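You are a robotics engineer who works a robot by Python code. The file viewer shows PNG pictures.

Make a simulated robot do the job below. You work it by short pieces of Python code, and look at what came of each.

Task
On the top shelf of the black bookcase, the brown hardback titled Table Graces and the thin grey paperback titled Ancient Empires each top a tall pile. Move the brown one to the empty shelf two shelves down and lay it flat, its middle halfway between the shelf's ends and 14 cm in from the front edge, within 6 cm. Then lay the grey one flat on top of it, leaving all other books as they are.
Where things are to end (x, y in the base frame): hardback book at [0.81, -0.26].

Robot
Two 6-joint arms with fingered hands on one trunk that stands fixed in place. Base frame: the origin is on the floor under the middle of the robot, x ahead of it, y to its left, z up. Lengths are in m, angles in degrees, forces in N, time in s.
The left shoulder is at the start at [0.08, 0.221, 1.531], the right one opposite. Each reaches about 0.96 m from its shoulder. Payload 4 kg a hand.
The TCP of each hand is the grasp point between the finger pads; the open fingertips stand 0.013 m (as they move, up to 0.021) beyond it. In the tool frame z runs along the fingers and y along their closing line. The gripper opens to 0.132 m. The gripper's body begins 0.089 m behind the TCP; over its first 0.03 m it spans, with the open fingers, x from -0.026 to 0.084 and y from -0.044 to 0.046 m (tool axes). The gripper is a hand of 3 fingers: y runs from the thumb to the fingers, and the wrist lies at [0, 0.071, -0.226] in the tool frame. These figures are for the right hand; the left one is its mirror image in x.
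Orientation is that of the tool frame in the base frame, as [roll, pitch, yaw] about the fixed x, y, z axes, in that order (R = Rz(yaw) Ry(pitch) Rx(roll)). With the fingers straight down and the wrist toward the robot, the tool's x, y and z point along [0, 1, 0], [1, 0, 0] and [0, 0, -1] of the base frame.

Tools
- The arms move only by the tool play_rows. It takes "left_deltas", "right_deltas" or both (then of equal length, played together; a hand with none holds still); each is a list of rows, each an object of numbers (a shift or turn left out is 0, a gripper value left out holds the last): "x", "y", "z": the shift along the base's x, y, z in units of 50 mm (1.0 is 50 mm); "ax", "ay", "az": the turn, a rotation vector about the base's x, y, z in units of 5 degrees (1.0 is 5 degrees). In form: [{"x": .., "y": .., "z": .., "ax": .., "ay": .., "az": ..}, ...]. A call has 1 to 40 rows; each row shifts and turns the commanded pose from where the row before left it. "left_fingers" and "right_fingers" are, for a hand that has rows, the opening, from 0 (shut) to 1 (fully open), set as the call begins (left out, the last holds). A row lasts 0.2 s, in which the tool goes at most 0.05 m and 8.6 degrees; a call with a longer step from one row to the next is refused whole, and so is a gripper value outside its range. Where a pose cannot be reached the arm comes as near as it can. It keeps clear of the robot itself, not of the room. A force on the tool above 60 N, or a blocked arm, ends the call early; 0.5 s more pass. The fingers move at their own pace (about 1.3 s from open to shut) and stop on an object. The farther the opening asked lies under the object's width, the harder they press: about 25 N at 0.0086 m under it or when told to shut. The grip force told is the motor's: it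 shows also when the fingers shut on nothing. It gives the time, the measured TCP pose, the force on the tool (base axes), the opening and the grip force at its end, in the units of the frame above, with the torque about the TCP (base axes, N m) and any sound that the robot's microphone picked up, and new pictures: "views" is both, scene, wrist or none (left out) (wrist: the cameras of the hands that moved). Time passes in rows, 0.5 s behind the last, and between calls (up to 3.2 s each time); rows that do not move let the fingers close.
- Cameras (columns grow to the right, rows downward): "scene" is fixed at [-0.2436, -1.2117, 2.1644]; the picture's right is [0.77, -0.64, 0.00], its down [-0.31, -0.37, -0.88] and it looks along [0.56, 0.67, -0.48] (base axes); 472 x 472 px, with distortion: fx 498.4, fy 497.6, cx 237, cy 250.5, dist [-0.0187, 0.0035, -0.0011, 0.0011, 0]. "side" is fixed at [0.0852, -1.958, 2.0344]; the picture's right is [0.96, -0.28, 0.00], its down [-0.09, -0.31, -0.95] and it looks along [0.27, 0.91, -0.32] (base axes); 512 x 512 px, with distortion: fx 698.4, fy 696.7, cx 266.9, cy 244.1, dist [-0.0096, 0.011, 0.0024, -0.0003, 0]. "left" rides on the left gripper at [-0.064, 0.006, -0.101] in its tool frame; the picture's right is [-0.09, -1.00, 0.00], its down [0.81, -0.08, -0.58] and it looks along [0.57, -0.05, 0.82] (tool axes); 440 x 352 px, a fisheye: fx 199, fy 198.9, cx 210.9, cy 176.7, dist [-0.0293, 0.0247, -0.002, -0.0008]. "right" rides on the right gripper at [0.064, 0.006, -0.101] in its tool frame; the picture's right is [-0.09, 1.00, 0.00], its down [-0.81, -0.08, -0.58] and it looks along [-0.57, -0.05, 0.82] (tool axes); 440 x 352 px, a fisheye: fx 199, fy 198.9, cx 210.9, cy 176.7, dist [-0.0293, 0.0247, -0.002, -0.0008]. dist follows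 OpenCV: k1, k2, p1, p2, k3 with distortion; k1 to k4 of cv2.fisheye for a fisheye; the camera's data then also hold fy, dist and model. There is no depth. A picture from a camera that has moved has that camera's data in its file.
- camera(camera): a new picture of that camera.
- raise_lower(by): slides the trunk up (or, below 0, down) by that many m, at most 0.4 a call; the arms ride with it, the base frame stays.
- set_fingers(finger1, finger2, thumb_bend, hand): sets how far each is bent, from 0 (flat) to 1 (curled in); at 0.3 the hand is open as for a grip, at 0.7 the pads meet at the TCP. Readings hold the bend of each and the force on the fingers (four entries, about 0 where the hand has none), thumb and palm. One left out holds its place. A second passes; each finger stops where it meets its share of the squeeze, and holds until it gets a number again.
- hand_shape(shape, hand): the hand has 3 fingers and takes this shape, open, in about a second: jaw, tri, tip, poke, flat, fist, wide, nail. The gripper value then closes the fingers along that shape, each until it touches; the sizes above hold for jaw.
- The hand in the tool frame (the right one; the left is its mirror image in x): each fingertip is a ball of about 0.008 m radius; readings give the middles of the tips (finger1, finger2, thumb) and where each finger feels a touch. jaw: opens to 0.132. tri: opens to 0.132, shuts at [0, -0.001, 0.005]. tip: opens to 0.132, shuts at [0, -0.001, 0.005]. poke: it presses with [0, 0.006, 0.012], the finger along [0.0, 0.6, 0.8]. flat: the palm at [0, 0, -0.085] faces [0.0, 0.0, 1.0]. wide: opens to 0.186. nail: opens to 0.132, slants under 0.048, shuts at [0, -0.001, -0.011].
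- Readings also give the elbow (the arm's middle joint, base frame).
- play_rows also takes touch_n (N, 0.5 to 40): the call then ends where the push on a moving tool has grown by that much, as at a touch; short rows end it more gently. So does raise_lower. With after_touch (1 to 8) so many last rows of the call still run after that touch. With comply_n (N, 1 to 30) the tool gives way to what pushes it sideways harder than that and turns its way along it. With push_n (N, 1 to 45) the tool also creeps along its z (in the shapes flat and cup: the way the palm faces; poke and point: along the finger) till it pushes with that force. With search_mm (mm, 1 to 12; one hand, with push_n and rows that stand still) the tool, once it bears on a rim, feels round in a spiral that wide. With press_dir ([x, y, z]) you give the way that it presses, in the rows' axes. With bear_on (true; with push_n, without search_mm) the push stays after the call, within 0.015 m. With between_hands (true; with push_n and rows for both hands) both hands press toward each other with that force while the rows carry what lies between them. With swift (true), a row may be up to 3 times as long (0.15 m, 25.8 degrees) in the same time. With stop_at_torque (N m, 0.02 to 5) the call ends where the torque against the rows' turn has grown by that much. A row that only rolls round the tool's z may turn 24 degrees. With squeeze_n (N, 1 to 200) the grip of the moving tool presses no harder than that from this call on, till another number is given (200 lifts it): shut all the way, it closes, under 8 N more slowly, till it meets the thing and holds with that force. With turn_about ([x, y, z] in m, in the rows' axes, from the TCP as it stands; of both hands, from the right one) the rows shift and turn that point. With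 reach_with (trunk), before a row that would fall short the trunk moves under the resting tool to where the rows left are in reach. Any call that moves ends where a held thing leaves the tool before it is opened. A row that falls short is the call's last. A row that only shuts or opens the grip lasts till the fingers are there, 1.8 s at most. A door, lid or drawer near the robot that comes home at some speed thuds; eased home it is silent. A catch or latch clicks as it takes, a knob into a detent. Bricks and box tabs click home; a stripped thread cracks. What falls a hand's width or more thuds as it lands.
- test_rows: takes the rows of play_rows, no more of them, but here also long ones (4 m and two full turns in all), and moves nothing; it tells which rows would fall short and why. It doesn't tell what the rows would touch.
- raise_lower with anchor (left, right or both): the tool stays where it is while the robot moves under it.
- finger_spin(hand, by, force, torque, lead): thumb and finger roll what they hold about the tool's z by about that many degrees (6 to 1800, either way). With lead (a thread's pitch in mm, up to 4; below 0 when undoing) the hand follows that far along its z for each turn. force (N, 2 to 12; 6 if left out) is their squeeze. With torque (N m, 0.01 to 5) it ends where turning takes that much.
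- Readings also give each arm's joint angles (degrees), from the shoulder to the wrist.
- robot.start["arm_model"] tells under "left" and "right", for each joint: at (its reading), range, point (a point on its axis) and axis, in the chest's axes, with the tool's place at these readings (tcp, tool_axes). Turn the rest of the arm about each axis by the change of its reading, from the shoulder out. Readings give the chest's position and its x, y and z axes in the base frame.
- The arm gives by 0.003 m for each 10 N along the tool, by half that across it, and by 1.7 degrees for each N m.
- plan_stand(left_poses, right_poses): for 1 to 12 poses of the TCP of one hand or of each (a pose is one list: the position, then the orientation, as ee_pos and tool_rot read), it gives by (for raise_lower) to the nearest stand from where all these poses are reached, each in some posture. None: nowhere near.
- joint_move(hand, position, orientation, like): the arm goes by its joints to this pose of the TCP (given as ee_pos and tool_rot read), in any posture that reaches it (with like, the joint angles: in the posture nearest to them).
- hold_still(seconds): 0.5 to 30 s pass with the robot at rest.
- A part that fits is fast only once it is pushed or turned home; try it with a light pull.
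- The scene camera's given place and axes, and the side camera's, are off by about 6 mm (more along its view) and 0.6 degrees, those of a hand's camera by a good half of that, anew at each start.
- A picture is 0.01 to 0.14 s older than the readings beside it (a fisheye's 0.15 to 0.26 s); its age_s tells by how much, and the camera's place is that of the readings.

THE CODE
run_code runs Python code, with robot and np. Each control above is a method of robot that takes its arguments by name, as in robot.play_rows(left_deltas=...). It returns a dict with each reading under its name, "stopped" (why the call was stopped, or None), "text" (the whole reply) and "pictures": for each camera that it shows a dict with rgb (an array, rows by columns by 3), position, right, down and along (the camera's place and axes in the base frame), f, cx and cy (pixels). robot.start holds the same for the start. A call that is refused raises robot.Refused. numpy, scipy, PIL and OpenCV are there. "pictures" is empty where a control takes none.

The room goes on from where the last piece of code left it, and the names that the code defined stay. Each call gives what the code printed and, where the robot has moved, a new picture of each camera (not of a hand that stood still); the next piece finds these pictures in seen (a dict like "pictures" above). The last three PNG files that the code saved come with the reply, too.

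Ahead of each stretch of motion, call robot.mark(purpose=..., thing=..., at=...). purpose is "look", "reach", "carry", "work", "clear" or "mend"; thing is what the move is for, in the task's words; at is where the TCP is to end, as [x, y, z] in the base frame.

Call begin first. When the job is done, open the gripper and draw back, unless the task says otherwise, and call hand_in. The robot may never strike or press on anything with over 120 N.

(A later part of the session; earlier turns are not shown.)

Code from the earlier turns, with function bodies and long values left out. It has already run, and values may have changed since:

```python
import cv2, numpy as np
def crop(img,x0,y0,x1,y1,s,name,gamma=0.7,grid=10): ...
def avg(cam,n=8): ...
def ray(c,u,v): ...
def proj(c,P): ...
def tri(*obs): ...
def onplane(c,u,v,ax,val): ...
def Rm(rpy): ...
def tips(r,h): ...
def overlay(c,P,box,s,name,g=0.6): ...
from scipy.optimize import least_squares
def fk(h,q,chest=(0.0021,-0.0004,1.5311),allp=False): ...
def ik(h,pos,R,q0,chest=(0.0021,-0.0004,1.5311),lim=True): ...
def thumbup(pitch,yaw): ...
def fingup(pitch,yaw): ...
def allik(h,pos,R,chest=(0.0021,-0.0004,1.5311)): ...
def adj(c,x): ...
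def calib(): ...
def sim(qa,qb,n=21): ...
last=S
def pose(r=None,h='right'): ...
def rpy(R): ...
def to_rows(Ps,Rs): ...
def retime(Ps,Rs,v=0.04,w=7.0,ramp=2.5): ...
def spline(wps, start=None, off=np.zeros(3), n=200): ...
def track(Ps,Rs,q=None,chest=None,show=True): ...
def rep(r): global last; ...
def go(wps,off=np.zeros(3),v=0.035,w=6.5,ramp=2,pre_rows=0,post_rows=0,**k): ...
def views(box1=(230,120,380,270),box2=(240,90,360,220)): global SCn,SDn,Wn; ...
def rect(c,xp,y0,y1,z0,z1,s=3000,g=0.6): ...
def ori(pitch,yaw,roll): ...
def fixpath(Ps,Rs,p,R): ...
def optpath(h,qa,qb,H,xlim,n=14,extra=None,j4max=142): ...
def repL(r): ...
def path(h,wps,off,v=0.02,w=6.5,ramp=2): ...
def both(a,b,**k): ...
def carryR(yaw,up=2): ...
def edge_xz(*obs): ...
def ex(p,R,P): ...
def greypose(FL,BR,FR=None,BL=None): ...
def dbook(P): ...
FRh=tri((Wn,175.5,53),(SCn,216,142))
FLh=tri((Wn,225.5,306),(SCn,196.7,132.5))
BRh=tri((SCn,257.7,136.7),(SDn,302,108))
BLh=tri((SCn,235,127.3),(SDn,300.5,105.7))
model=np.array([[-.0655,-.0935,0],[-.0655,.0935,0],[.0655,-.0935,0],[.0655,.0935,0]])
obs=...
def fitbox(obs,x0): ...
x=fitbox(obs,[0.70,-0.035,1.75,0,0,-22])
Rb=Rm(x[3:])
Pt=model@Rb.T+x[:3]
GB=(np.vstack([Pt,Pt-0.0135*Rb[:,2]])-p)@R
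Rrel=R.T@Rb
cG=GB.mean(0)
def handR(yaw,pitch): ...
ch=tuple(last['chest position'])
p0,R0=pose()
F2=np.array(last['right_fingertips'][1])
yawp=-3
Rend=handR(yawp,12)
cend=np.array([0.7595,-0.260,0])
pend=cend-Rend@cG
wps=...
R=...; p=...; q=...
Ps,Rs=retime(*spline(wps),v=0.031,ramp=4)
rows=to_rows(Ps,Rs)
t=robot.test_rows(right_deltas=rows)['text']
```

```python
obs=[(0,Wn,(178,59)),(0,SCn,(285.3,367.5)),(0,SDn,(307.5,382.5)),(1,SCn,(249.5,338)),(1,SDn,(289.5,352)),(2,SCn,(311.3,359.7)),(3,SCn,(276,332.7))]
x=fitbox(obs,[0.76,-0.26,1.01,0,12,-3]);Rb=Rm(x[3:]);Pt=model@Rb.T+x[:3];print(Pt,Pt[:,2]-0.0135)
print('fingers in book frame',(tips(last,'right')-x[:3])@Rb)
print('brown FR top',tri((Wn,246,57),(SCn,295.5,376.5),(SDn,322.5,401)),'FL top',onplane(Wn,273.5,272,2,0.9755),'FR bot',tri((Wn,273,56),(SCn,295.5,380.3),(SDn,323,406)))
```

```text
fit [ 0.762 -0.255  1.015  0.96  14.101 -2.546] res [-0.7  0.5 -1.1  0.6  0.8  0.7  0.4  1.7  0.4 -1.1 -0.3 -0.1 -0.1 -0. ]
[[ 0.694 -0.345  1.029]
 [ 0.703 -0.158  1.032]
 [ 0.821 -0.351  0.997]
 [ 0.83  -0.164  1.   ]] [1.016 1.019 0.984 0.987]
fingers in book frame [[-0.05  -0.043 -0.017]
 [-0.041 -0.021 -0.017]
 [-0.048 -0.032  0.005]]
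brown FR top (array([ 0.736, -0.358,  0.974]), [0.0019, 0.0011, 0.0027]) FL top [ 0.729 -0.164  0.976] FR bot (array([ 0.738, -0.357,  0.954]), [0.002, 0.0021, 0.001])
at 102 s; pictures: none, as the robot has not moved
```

```python
robot.mark(purpose='carry',thing='grey paperback Ancient Empires',at=[0.716,-0.284,0.975])
r=robot.play_rows(right_deltas=[{'z':-0.04,'x':0.008,'y':-0.006}]+[{'z':-0.055,'x':0.01,'y':-0.008}]*3+[{'z':-0.04,'x':0.008,'y':-0.006}]+[{'x':0.}]*3);rep(r)
views((210,300,350,420),(240,330,350,430))
```

```text
t 103.8 stop None p [ 0.714 -0.286  1.009] z [ 0.922 -0.338 -0.187] y [-0.167  0.088 -0.982]
 F [-1.4, -0.5, -1.8] T [-0.08, 0.07, -0.01] gap 0.0099 grip 25.0 bend [0.7, 0.68, 0.66] ff [10.6, 14.3, 0.0, 0.1, 23.5, 0.0]
 q [-2.4, 5.9, 0.0, 77.2, 30.9, 42.8, 145.9] chest [0.0034, -0.0002, 1.4309]
 tips [[0.7117, -0.298, 0.9986], [0.7208, -0.2764, 0.997], [0.7187, -0.2878, 1.02]] tool [[0.0121, 0.0095, 0.0037], [-0.0112, 0.0114, 0.0051], [-0.0004, -0.0118, 0.0027]]
{'left_mean force': [0.04, 0.23, -0.16], 'right_mean force': [-0.29, 0.43, -1.6], 'right_touch': [[0.0106, 0.004, 0.0052], [-0.012, 0.0059, 0.0049], [0.001, -0.0069, 0.0032]], "right joints allow a turn about the tool's z of": [100.0, -50.0]}
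at 104 s; pictures: scene, right, side, a.png, b.png, c.png
```

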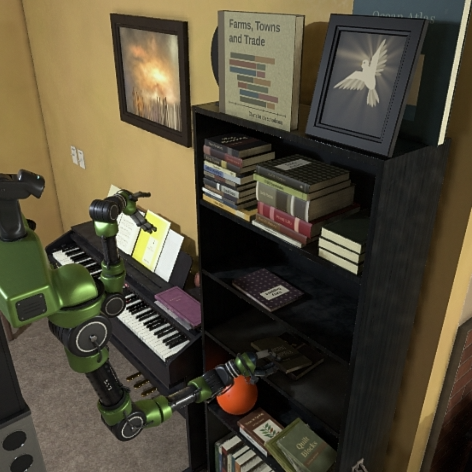

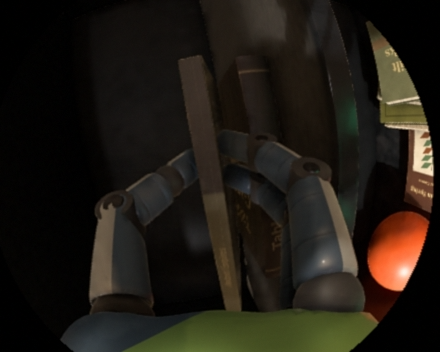

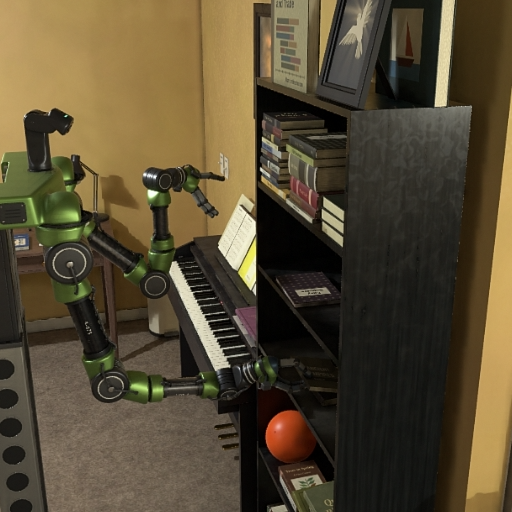

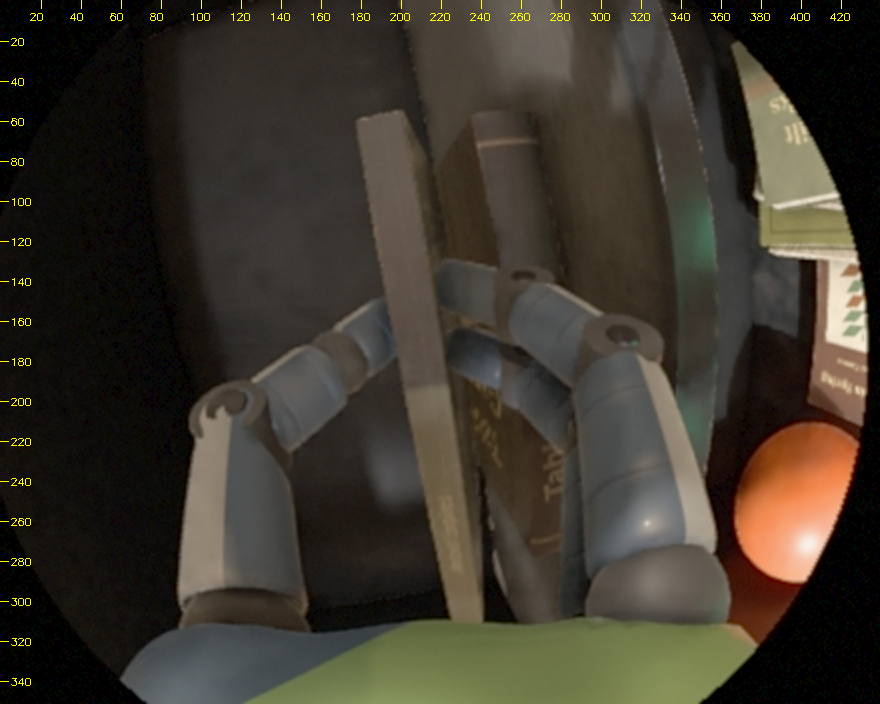

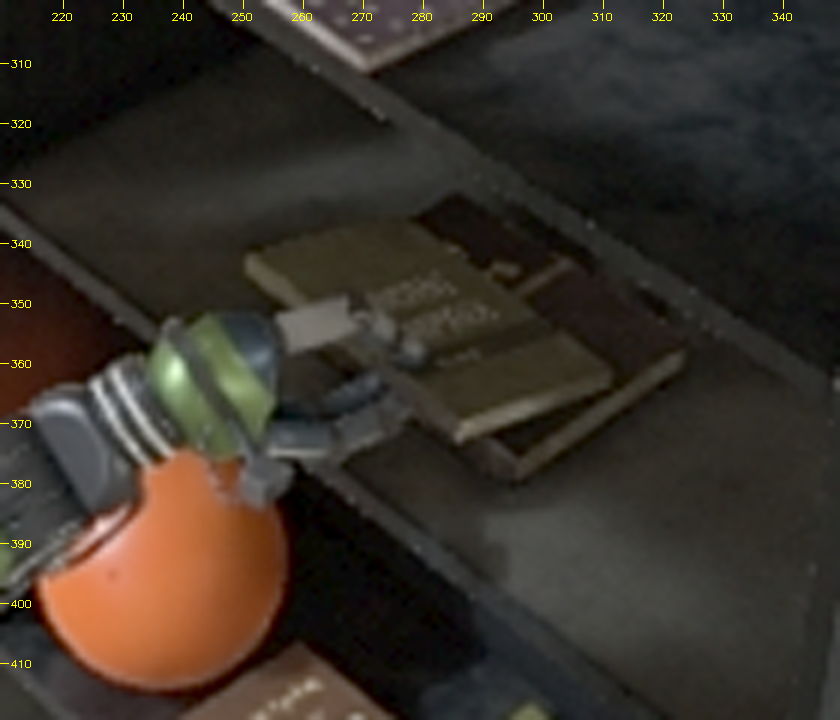

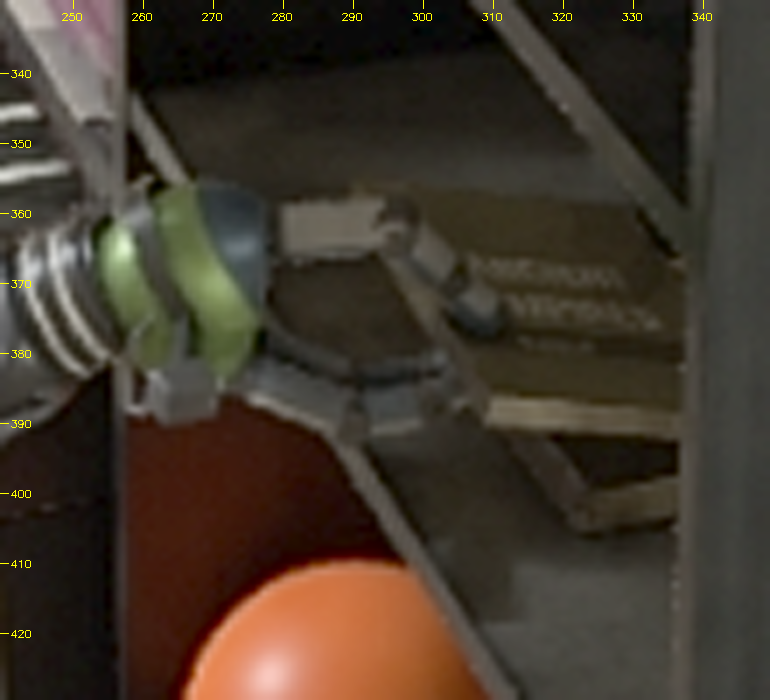

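```python
r=robot.set_fingers(thumb_bend=0.48,hand='right');rep(r)
views((210,300,350,420),(240,330,350,430))
```

```text
t 104.8 stop None p [ 0.715 -0.285  1.009] z [ 0.923 -0.336 -0.187] y [-0.166  0.091 -0.982]
 F [0.4, -0.4, -1.7] T [0.01, 0.03, 0.0] gap 0.0401 grip 0.6 bend [0.69, 0.67, 0.49] ff [0.5, 0.5, 0.0, 0.1, 0.0, 0.1]
 q [-2.5, 5.9, 0.0, 77.0, 30.9, 43.1, 146.1] chest [0.0034, -0.0003, 1.4309]
 tips [[0.714, -0.2972, 0.9978], [0.7208, -0.275, 0.9954], [0.7245, -0.2904, 1.052]] tool [[0.0119, 0.0096, 0.0054], [-0.0112, 0.0129, 0.0047], [0.0004, -0.0447, 0.0027]]
{'left_mean force': [-0.05, 0.26, -0.06], 'right_mean force': [-0.18, -0.06, -1.17], 'right_touch': [[0.0114, 0.0035, 0.0048], [-0.0122, 0.0053, 0.0062], None]}
at 105 s; pictures: scene, right, side, a.png, b.png, c.png
```

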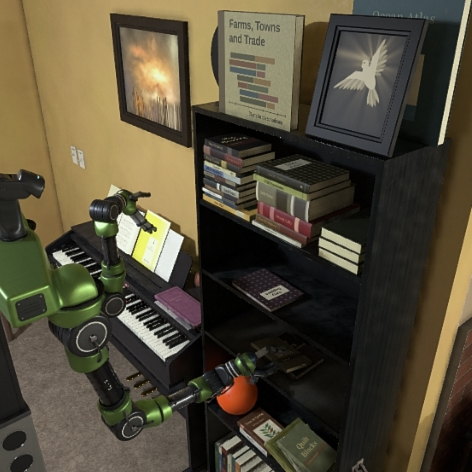

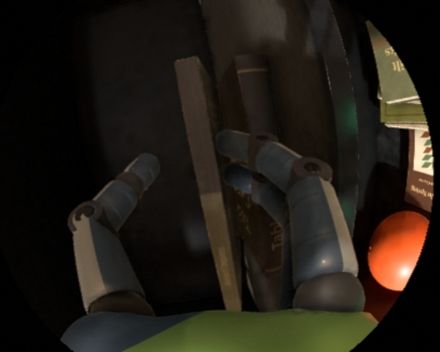

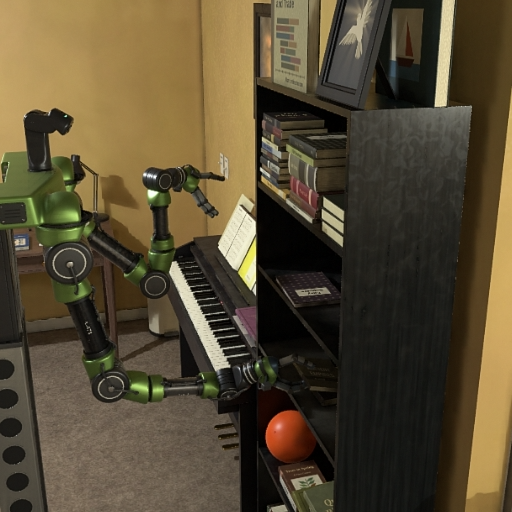

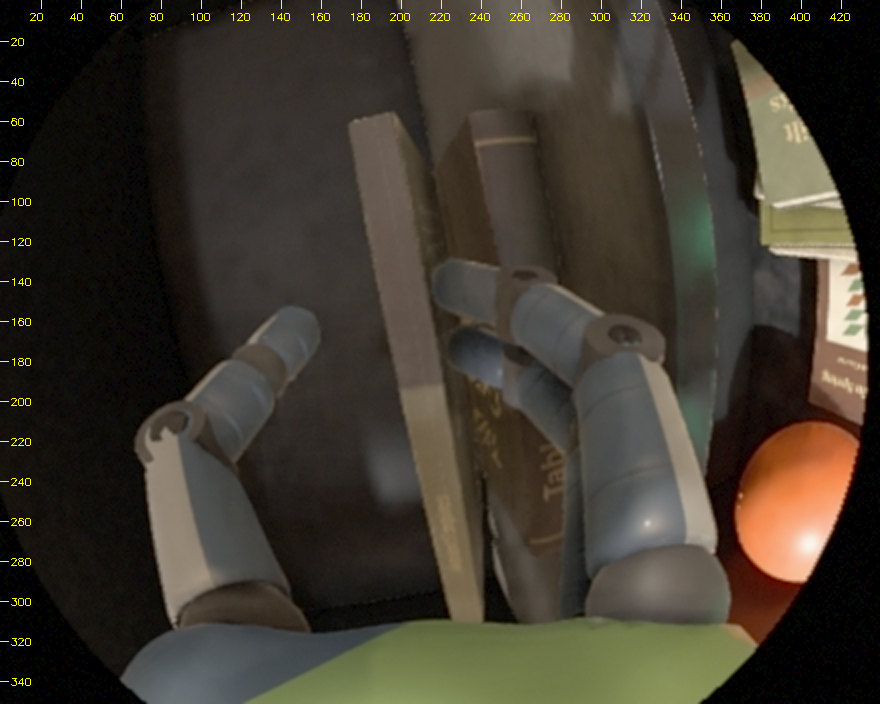

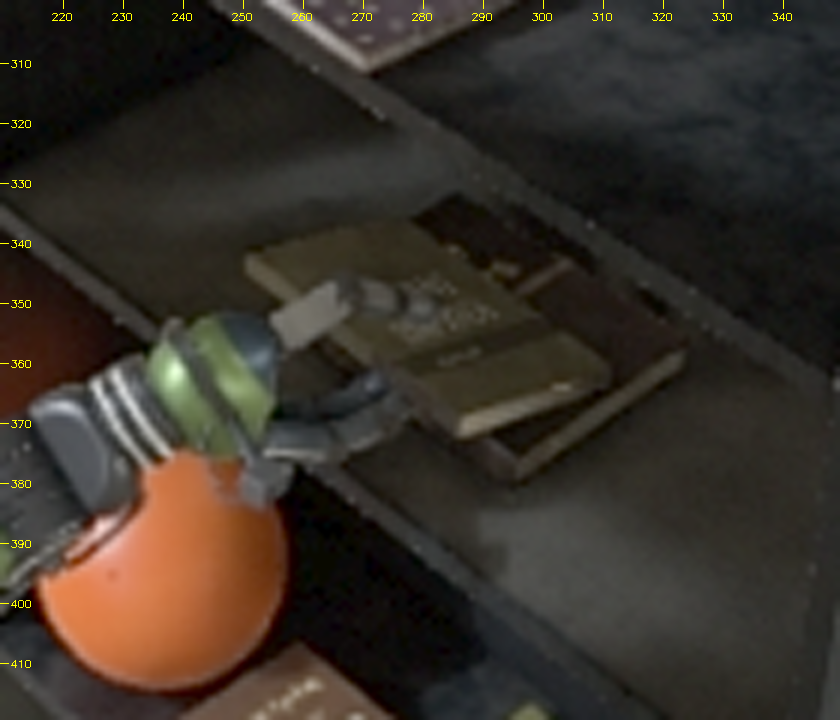

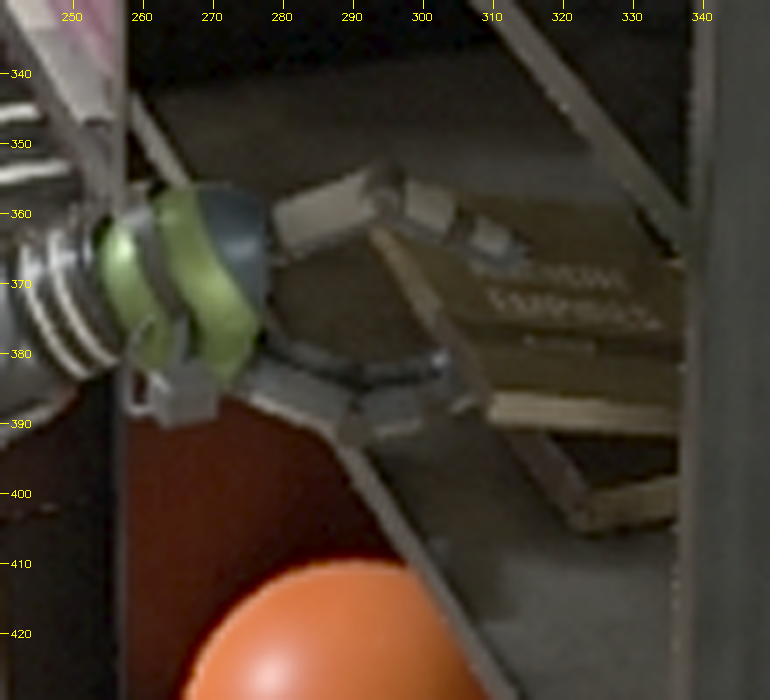

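```python
p,R=pose()
def intool(u,v,xt):
    o,d=ray(Wn,u,v);o=(o-p)@R;d=d@R;return o+d*(xt-o[0])/d[0]
for n,uv,xt in[('tip',(226,141),0.012),('j2 disc',(263,137),0.021),('knuckle disc',(312,167),0.022),('knuckle outer',(331,170),0.018),('j2 outer',(276,138),0.017)]: print(n,intool(*uv,xt))
ft=np.array(last['right_fingertips']);F1,F2=ft[0],ft[1]
J=np.array([intool(263,137,.021),intool(312,167,.022)]);J[:,0]=0.012
J2=J+[-0.023,0.003,0];JJ=np.vstack([F1,F2,J,J2])
for pit in(30,34,38):
    ro=np.degrees(np.arctan2(F2[1]-F1[1],F1[0]-F2[0]));Rt=ori(pit,-20,ro)
    P=(JJ-F2)@Rt.T+[0.720,-0.275,0.965];print(pit,round(ro,1),P.round(4).tolist())
```

```text
tip [0.012 0.011 0.012]
j2 disc [ 0.021  0.031 -0.005]
knuckle disc [ 0.022  0.045 -0.038]
knuckle outer [ 0.018  0.057 -0.036]
j2 outer [0.017 0.041 0.002]
30 8.1 [[0.7126, -0.2971, 0.9646], [0.72, -0.275, 0.965], [0.6954, -0.2878, 0.9512], [0.6622, -0.2736, 0.9562], [0.7035, -0.266, 0.9515], [0.6703, -0.2518, 0.9564]]
34 8.1 [[0.7126, -0.2971, 0.9646], [0.72, -0.275, 0.965], [0.6946, -0.2875, 0.9526], [0.6618, -0.2734, 0.96], [0.7027, -0.2657, 0.9528], [0.6698, -0.2517, 0.9602]]
38 8.1 [[0.7125, -0.2971, 0.9646], [0.72, -0.275, 0.965], [0.6938, -0.2872, 0.954], [0.6616, -0.2733, 0.9639], [0.7019, -0.2654, 0.9542], [0.6696, -0.2516, 0.9641]]
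at 105 s; pictures: none, as the robot has not moved
```

```python
ro=7.0;t2=tips(last,'right')[1]
Rt=ori(48,-21,ro)
robot.mark(purpose='carry',thing='grey paperback Ancient Empires',at=[float(x) for x in np.array([0.720,-0.277,0.9665])-Rt@F2])
wps=[([0.7205,-0.2755,0.989],ori(26,-20.5,6)),([0.720,-0.2765,0.978],ori(39,-21,6.5)),([0.720,-0.277,0.9675],Rt)]
Ps,Rs=retime(*spline(wps,off=F2),v=0.01,w=3.2,ramp=2.5)
_=track(Ps,Rs)
rows=to_rows(Ps,Rs)+[{'x':0.}]*2;t=robot.test_rows(right_deltas=rows)['text'];print(t)
if 'every row is in reach' in t:
    r=robot.play_rows(right_deltas=rows,touch_n=6);rep(r)
    views((210,300,350,420),(240,330,350,430))
```

```text
[ 0.715 -0.285  1.009] [ -3.   6.   0.  76.  31.  43. 146.] 0.0 xmax 0.738
[ 0.715 -0.285  1.008] [ -3.   6.   0.  77.  32.  42. 145.] 0.0 xmax 0.739
[ 0.715 -0.285  1.008] [ -3.   6.   0.  78.  35.  41. 143.] 0.0 xmax 0.741
[ 0.715 -0.286  1.007] [ -3.   6.   0.  80.  40.  38. 139.] 0.0 xmax 0.744
[ 0.716 -0.286  1.006] [ -3.   6.   0.  82.  47.  35. 133.] 0.0 xmax 0.748
[ 0.716 -0.287  1.004] [ -3.   6.   0.  84.  54.  32. 127.] 0.0 xmax 0.751
[ 0.717 -0.287  1.002] [ -3.   6.   0.  85.  61.  30. 120.] 0.0 xmax 0.755
[ 0.717 -0.288  1.001] [ -3.   6.   0.  87.  70.  29. 112.] 0.0 xmax 0.758
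[ 0.718 -0.288  0.998] [ -3.   7.   0.  88.  79.  28. 103.] 0.0 xmax 0.762
[ 0.718 -0.289  0.995] [-3.  7.  0. 89. 88. 28. 94.] 0.0 xmax 0.766
[ 0.718 -0.289  0.992] [-3.  8.  0. 89. 97. 28. 86.] 0.0 xmax 0.769
[ 0.719 -0.29   0.989] [ -2.   8.   0.  90. 105.  29.  78.] 0.0 xmax 0.772
[ 0.72  -0.29   0.986] [ -2.   9.   0.  90. 113.  30.  70.] 0.0 xmax 0.776
[ 0.72  -0.29   0.982] [ -2.  10.   0.  90. 120.  32.  64.] 0.0 xmax 0.779
[ 0.72  -0.291  0.979] [ -1.  11.   0.  90. 123.  33.  60.] 0.0 xmax 0.78
[ 0.72  -0.291  0.979] [ -1.  11.   0.  90. 125.  33.  59.] 0.0 xmax 0.781
every row is in reach
right fingertips at the last pose, as now bent (base frame): [[0.711, -0.299, 0.967], [0.719, -0.276, 0.967], [0.75, -0.308, 1.004]]
t 106.3 stop stopped in row 6 (right hand): the held thing left the tool; the commanded pose is now the measured one p [ 0.716 -0.287  1.006] z [ 0.895 -0.33  -0.298] y [-0.256  0.166 -0.952]
 F [-0.6, 0.0, -1.0] T [0.0, 0.02, -0.02] gap 0.0393 grip 0.9 bend [0.69, 0.67, 0.49] ff [0.4, 0.9, 0.0, 0.0, 0.0, 0.0]
 q [-2.8, 5.3, 0.0, 82.1, 43.6, 35.6, 135.9] chest [0.0034, -0.0003, 1.4309]
 tips [[0.7136, -0.2978, 0.9946], [0.7211, -0.2762, 0.9923], [0.7302, -0.295, 1.0452]] tool [[0.0119, 0.0096, 0.0054], [-0.0108, 0.0135, 0.0056], [0.0, -0.0424, 0.0042]]
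{'right_touch': [None, [-0.0126, 0.0053, 0.0053], None], "right joints allow a turn about the tool's z of": [120.0, -30.0], 'stopped in row 6 (right hand)': 'the held thing left the tool; the commanded pose is now the measured one'}
at 106 s; pictures: scene, right, side, a.png, b.png, c.png
```

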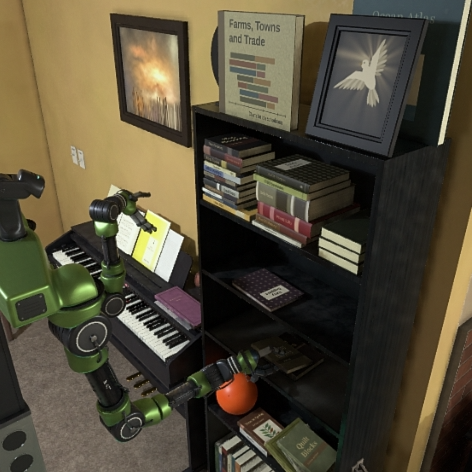

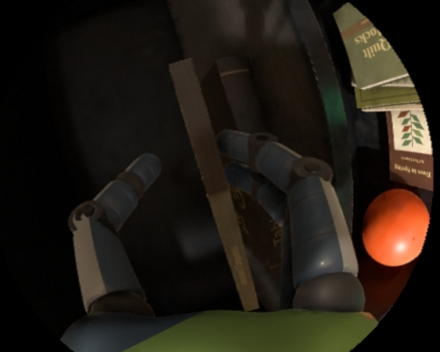

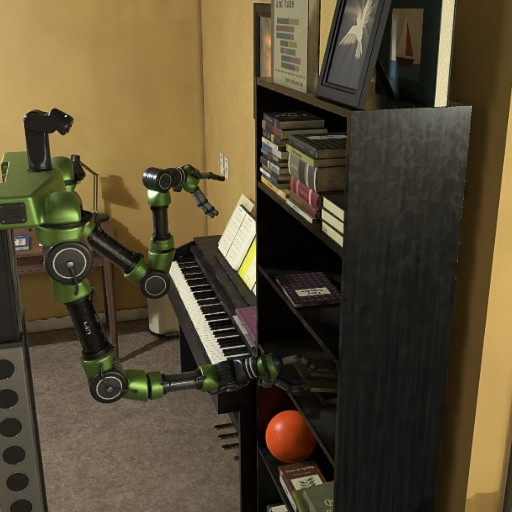

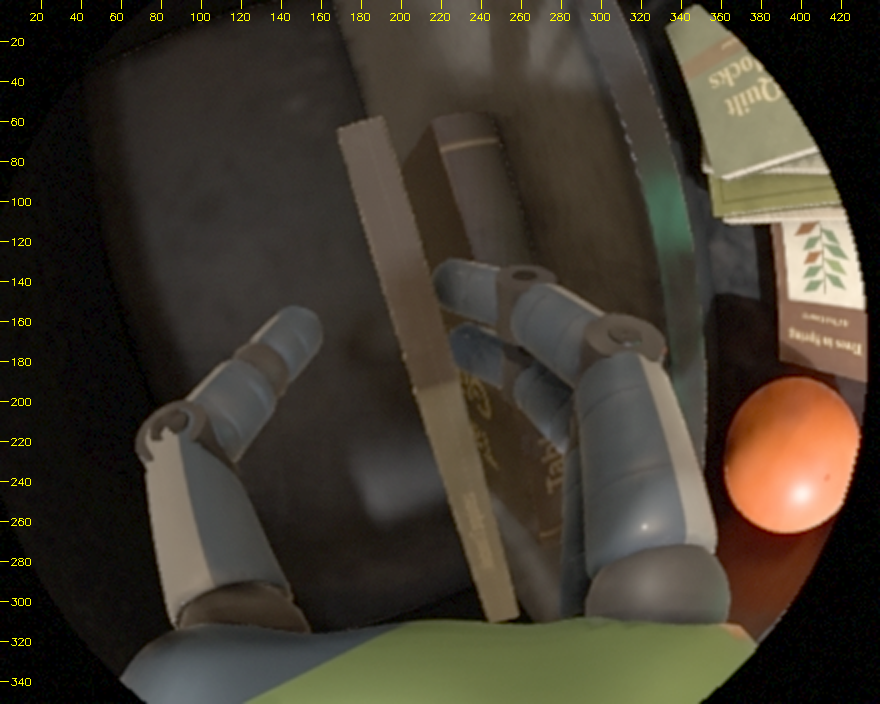

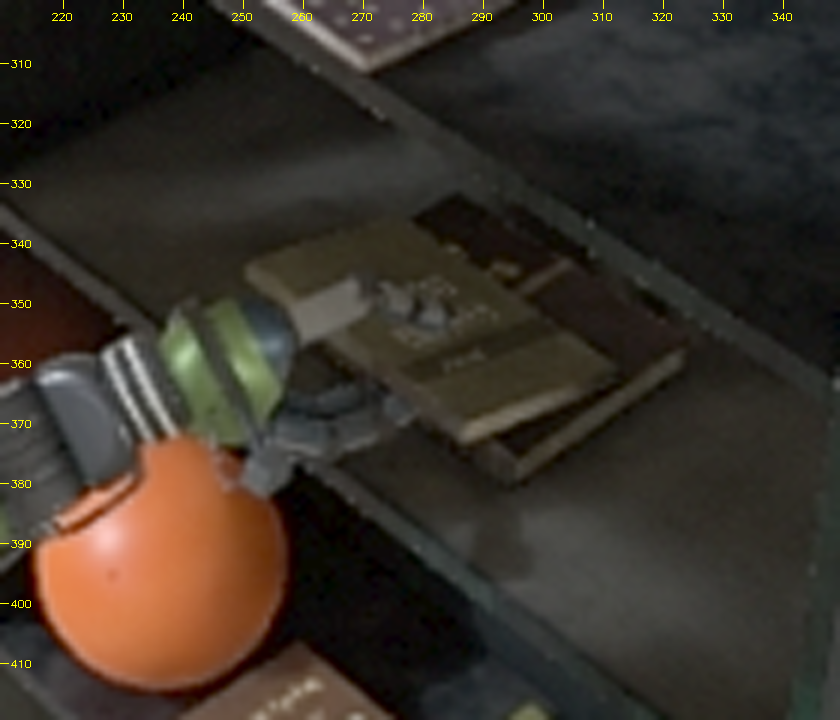

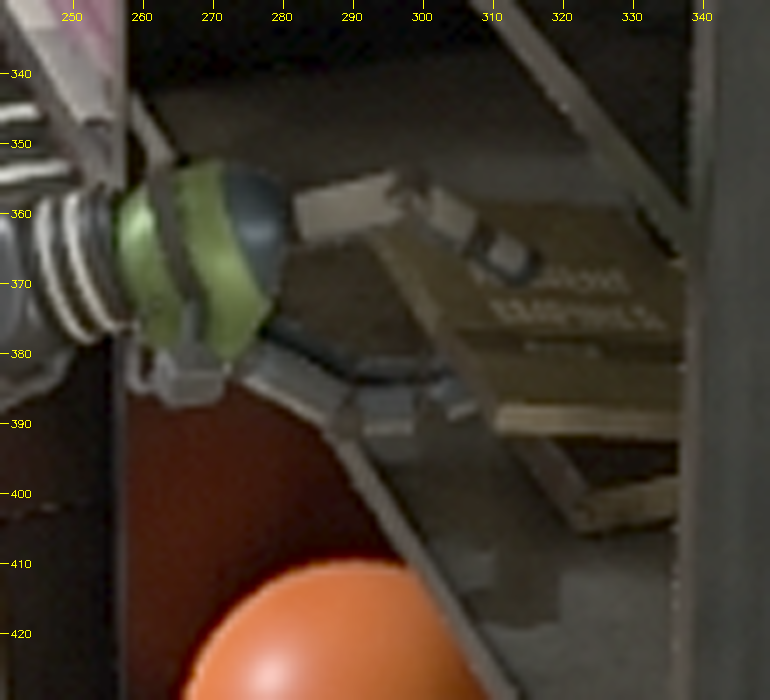

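```python
ft=np.array(last['right_fingertips']);F1,F2=ft[0],ft[1]
Rt=ori(48,-21,8)
wps=[([0.7205,-0.2765,0.987],ori(28,-20.5,7.5)),([0.720,-0.277,0.978],ori(39,-21,8)),([0.720,-0.277,0.9672],Rt)]
r=go(wps,off=F2,v=0.01,w=3.2,ramp=2,post_rows=2,touch_n=6)
views((210,300,350,420),(240,330,350,430))
```

```text
t 109.4 stop None p [ 0.72 -0.29  0.98] z [ 0.625 -0.236 -0.744] y [-0.638  0.395 -0.661]
 F [-0.6, 0.0, -0.2] T [-0.02, -0.01, -0.03] gap 0.0392 grip 0.1 bend [0.69, 0.67, 0.49] ff [0.3, 0.7, 0.0, 0.1, 0.1, 0.0]
 q [-1.5, 10.8, 0.0, 91.0, 124.7, 34.0, 60.0] chest [0.0035, -0.0003, 1.4309]
 tips [[0.7106, -0.297, 0.9692], [0.7211, -0.2759, 0.9685], [0.7497, -0.3073, 1.0047]] tool [[0.0118, 0.0101, 0.0038], [-0.0116, 0.0122, 0.0058], [0.0, -0.0424, 0.0042]]
{'left_mean force': [-0.11, -0.06, -0.51], 'right_mean force': [-0.27, -0.06, -0.09], 'right_touch': [None, [-0.0136, 0.0224, -0.0135], None], "right joints allow a turn about the tool's z of": [140.0, -20.0]}
at 109 s; pictures: scene, right, side, a.png, b.png, c.png
```

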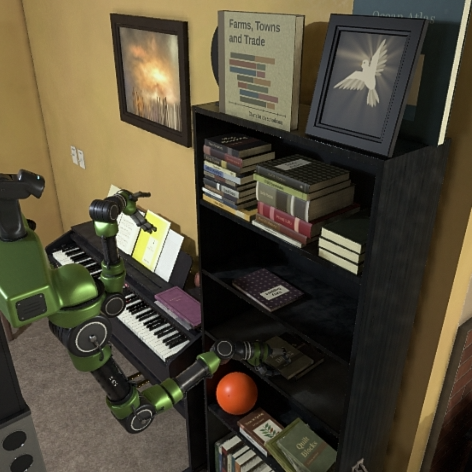

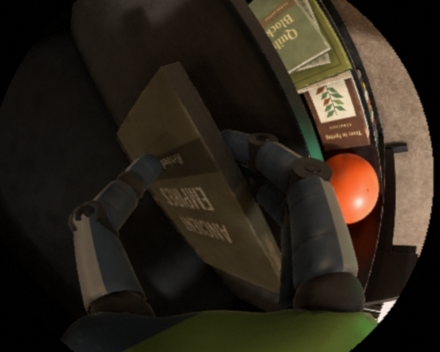

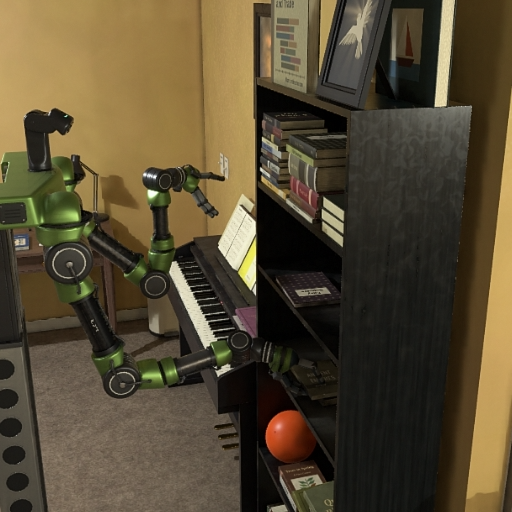

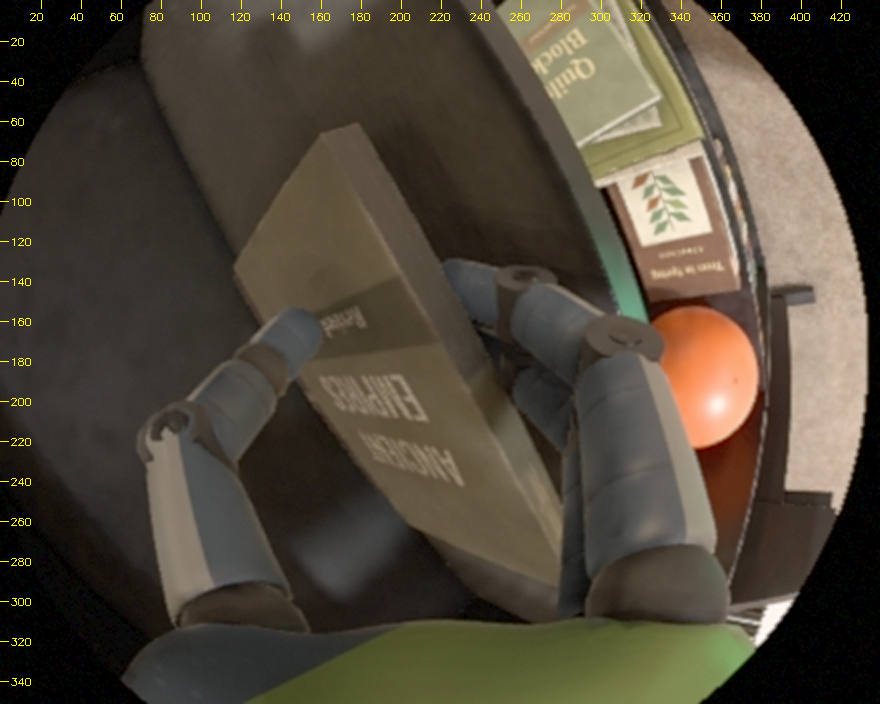

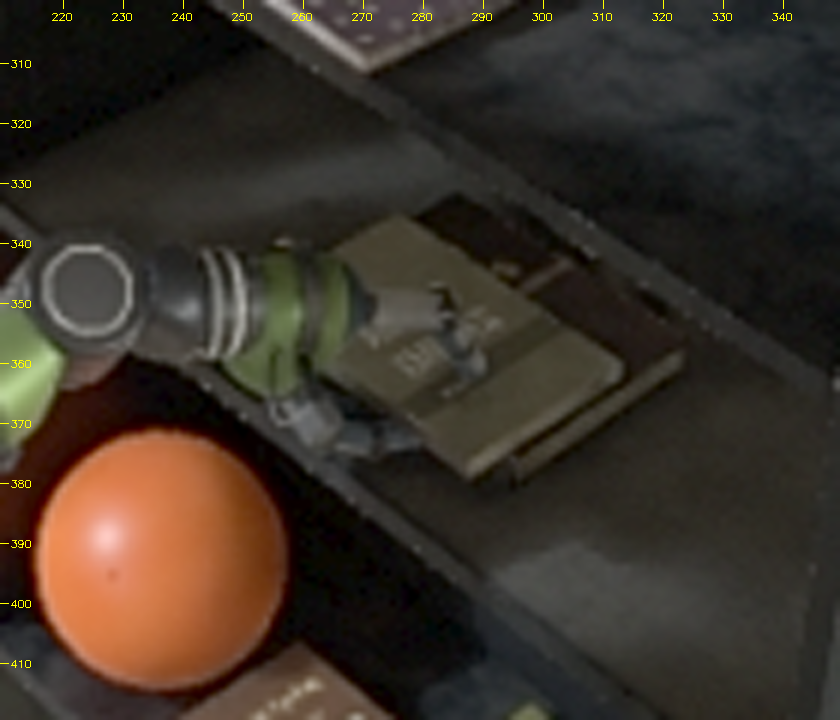

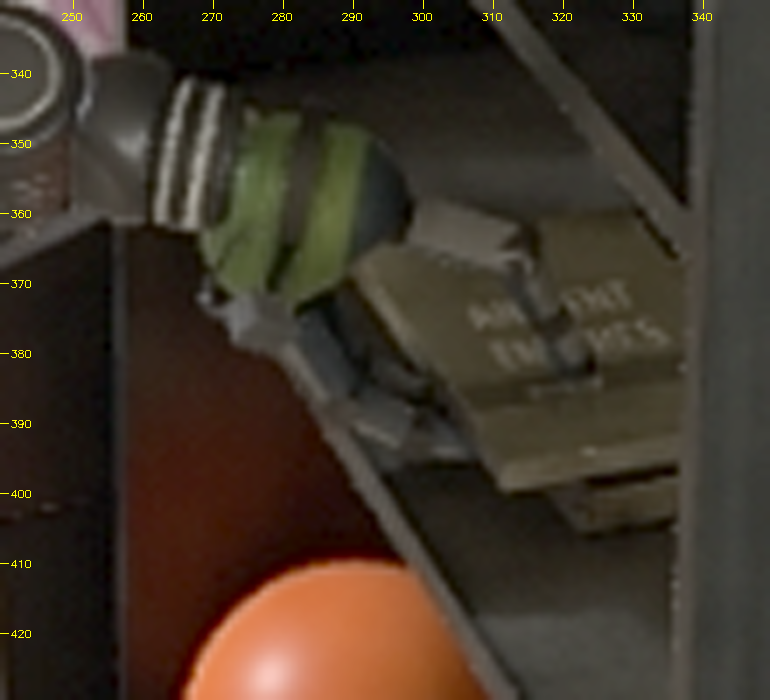

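```python
F2=np.array(last['right_fingertips'][1]);t2=tips(last,'right')[1];p,R=pose()
robot.mark(purpose='reach',thing='grey paperback Ancient Empires',at=[float(x) for x in np.array([0.688,-0.276,0.9848])-Rt@F2])
r=go([(t2+[0,0,-0.0035],R),(t2+[-0.006,0,-0.004],R),([0.692,-0.276,0.9655],R),([0.686,-0.276,0.973],R),([0.688,-0.276,0.9848],Rt)],off=F2,v=0.005,ramp=2,touch_n=6)
views((210,300,350,420),(240,330,350,430))
```

```text
t 112.3 stop None p [ 0.685 -0.29   0.995] z [ 0.625 -0.236 -0.744] y [-0.638  0.395 -0.661]
 F [-0.4, 0.3, -0.2] T [0.02, 0.0, 0.01] gap 0.0408 grip 0.0 bend [0.69, 0.68, 0.48] ff [0.0, 0.0, 0.0, 0.0, 0.0, 0.0]
 q [-1.6, 6.0, 0.0, 99.6, 129.0, 36.4, 54.7] chest [0.0033, -0.0002, 1.4309]
 tips [[0.6756, -0.2977, 0.9846], [0.6852, -0.2761, 0.9847], [0.7164, -0.3087, 1.0215]] tool [[0.0118, 0.0101, 0.0038], [-0.0117, 0.0124, 0.0046], [-0.0003, -0.0447, 0.0044]]
{"right joints allow a turn about the tool's z of": [140.0, -20.0]}
at 112 s; pictures: scene, right, side, a.png, b.png, c.png
```

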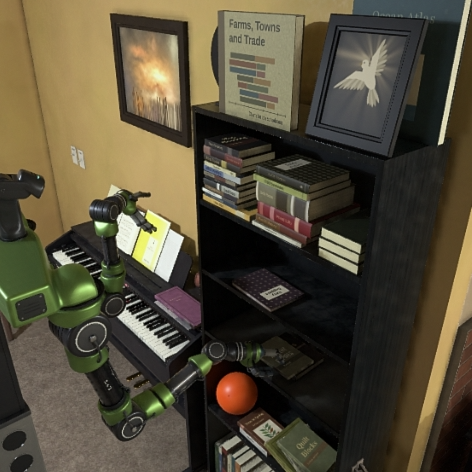

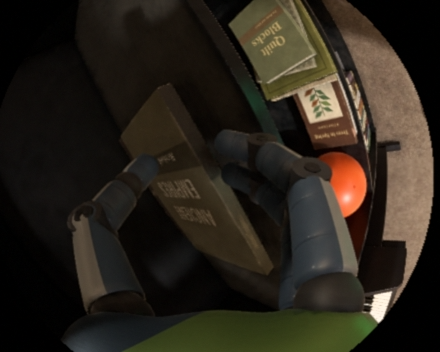

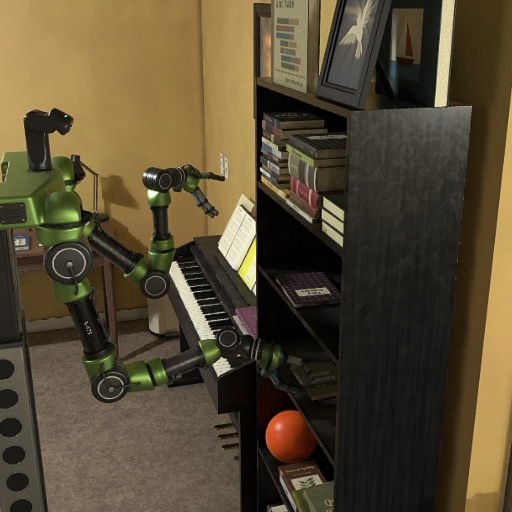

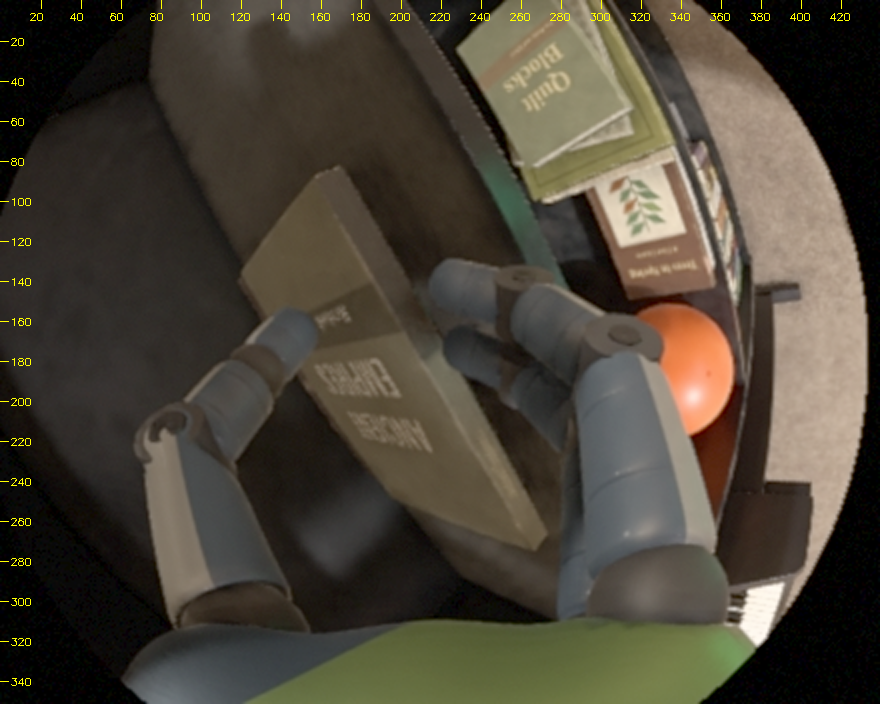

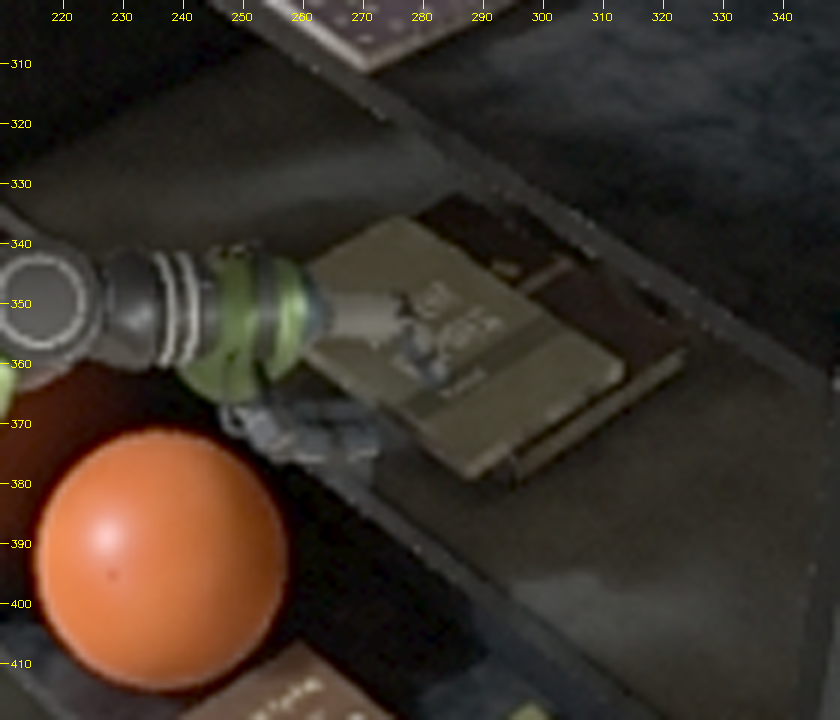

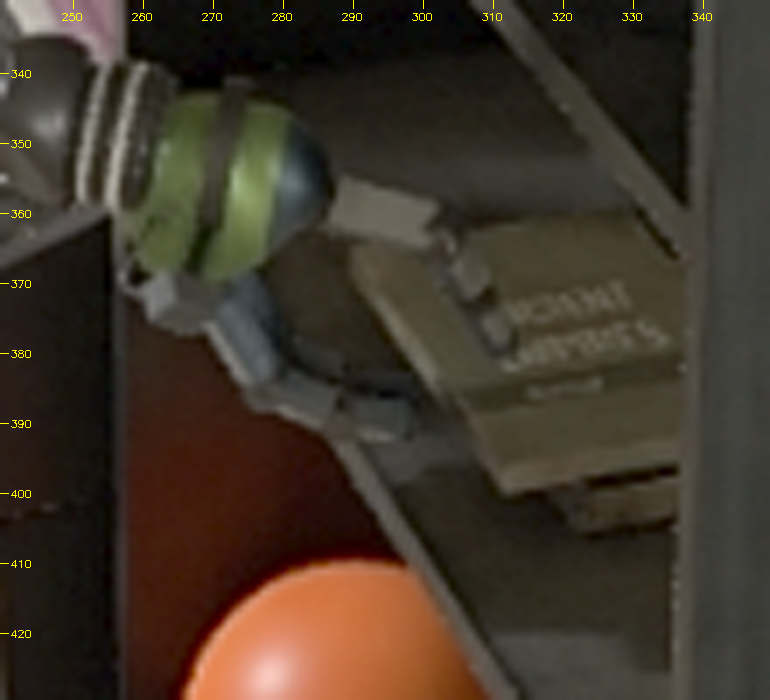

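```python
obs=[(0,Wn,(157.5,87)),(0,SCn,(287.5,377)),(0,SDn,(311.3,396.3)),(1,Wn,(263,273)),(1,SDn,(289.5,364)),(2,Wn,(120,136.5)),(2,SCn,(313.5,359.5)),(3,SCn,(276,335.3)),(3,Wn,(196,248))]
x=fitbox(obs,[0.77,-0.258,0.989,0,0,-2]);print(model@Rm(x[3:]).T+x[:3])
e=np.clip(np.radians(2-x[5])*0.008/0.035,-0.02,0.02);yp=float(x[1]-e);print('push at y',yp)
F2=np.array(last['right_fingertips'][1])
robot.mark(purpose='carry',thing='grey paperback Ancient Empires',at=[float(v) for v in np.array([0.731,yp,0.9848])-Rt@F2])
r=go([([0.694,yp,0.9848],Rt),([0.731,yp,0.9848],Rt)],off=F2,v=0.007,ramp=2,touch_n=6)
views((210,300,350,420),(240,330,350,430))
```

```text
fit [ 0.767 -0.259  0.99   0.411  0.371  0.637] res [-0.4  0.4 -0.  -0.3  0.2 -0.1  0.8  0.9 -0.   1.1  0.2 -0.3 -0.1  0.9  0.2 -1.  -0.4 -0. ]
[[ 0.703 -0.353  0.99 ]
 [ 0.7   -0.166  0.991]
 [ 0.834 -0.351  0.989]
 [ 0.831 -0.164  0.99 ]]
push at y -0.264050317428812
t 115.0 stop None p [ 0.733 -0.278  0.996] z [ 0.626 -0.242 -0.741] y [-0.636  0.391 -0.665]
 F [-0.2, -0.2, 0.6] T [-0.03, -0.06, 0.01] gap 0.0408 grip 0.2 bend [0.69, 0.68, 0.48] ff [0.0, 0.5, 0.1, 0.1, 0.1, 0.0]
 q [-3.1, 13.0, 0.0, 90.4, 124.5, 35.9, 59.5] chest [0.0034, -0.0001, 1.4309]
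 tips [[0.7232, -0.2852, 0.9849], [0.7329, -0.2636, 0.9849], [0.7639, -0.296, 1.022]] tool [[0.0118, 0.0101, 0.0038], [-0.0117, 0.0124, 0.0046], [-0.0003, -0.0447, 0.0044]]
{'right_touch': [None, [-0.0159, 0.0101, 0.014], None], "right joints allow a turn about the tool's z of": [140.0, -30.0]}
at 115 s; pictures: scene, right, side, a.png, b.png, c.png
```

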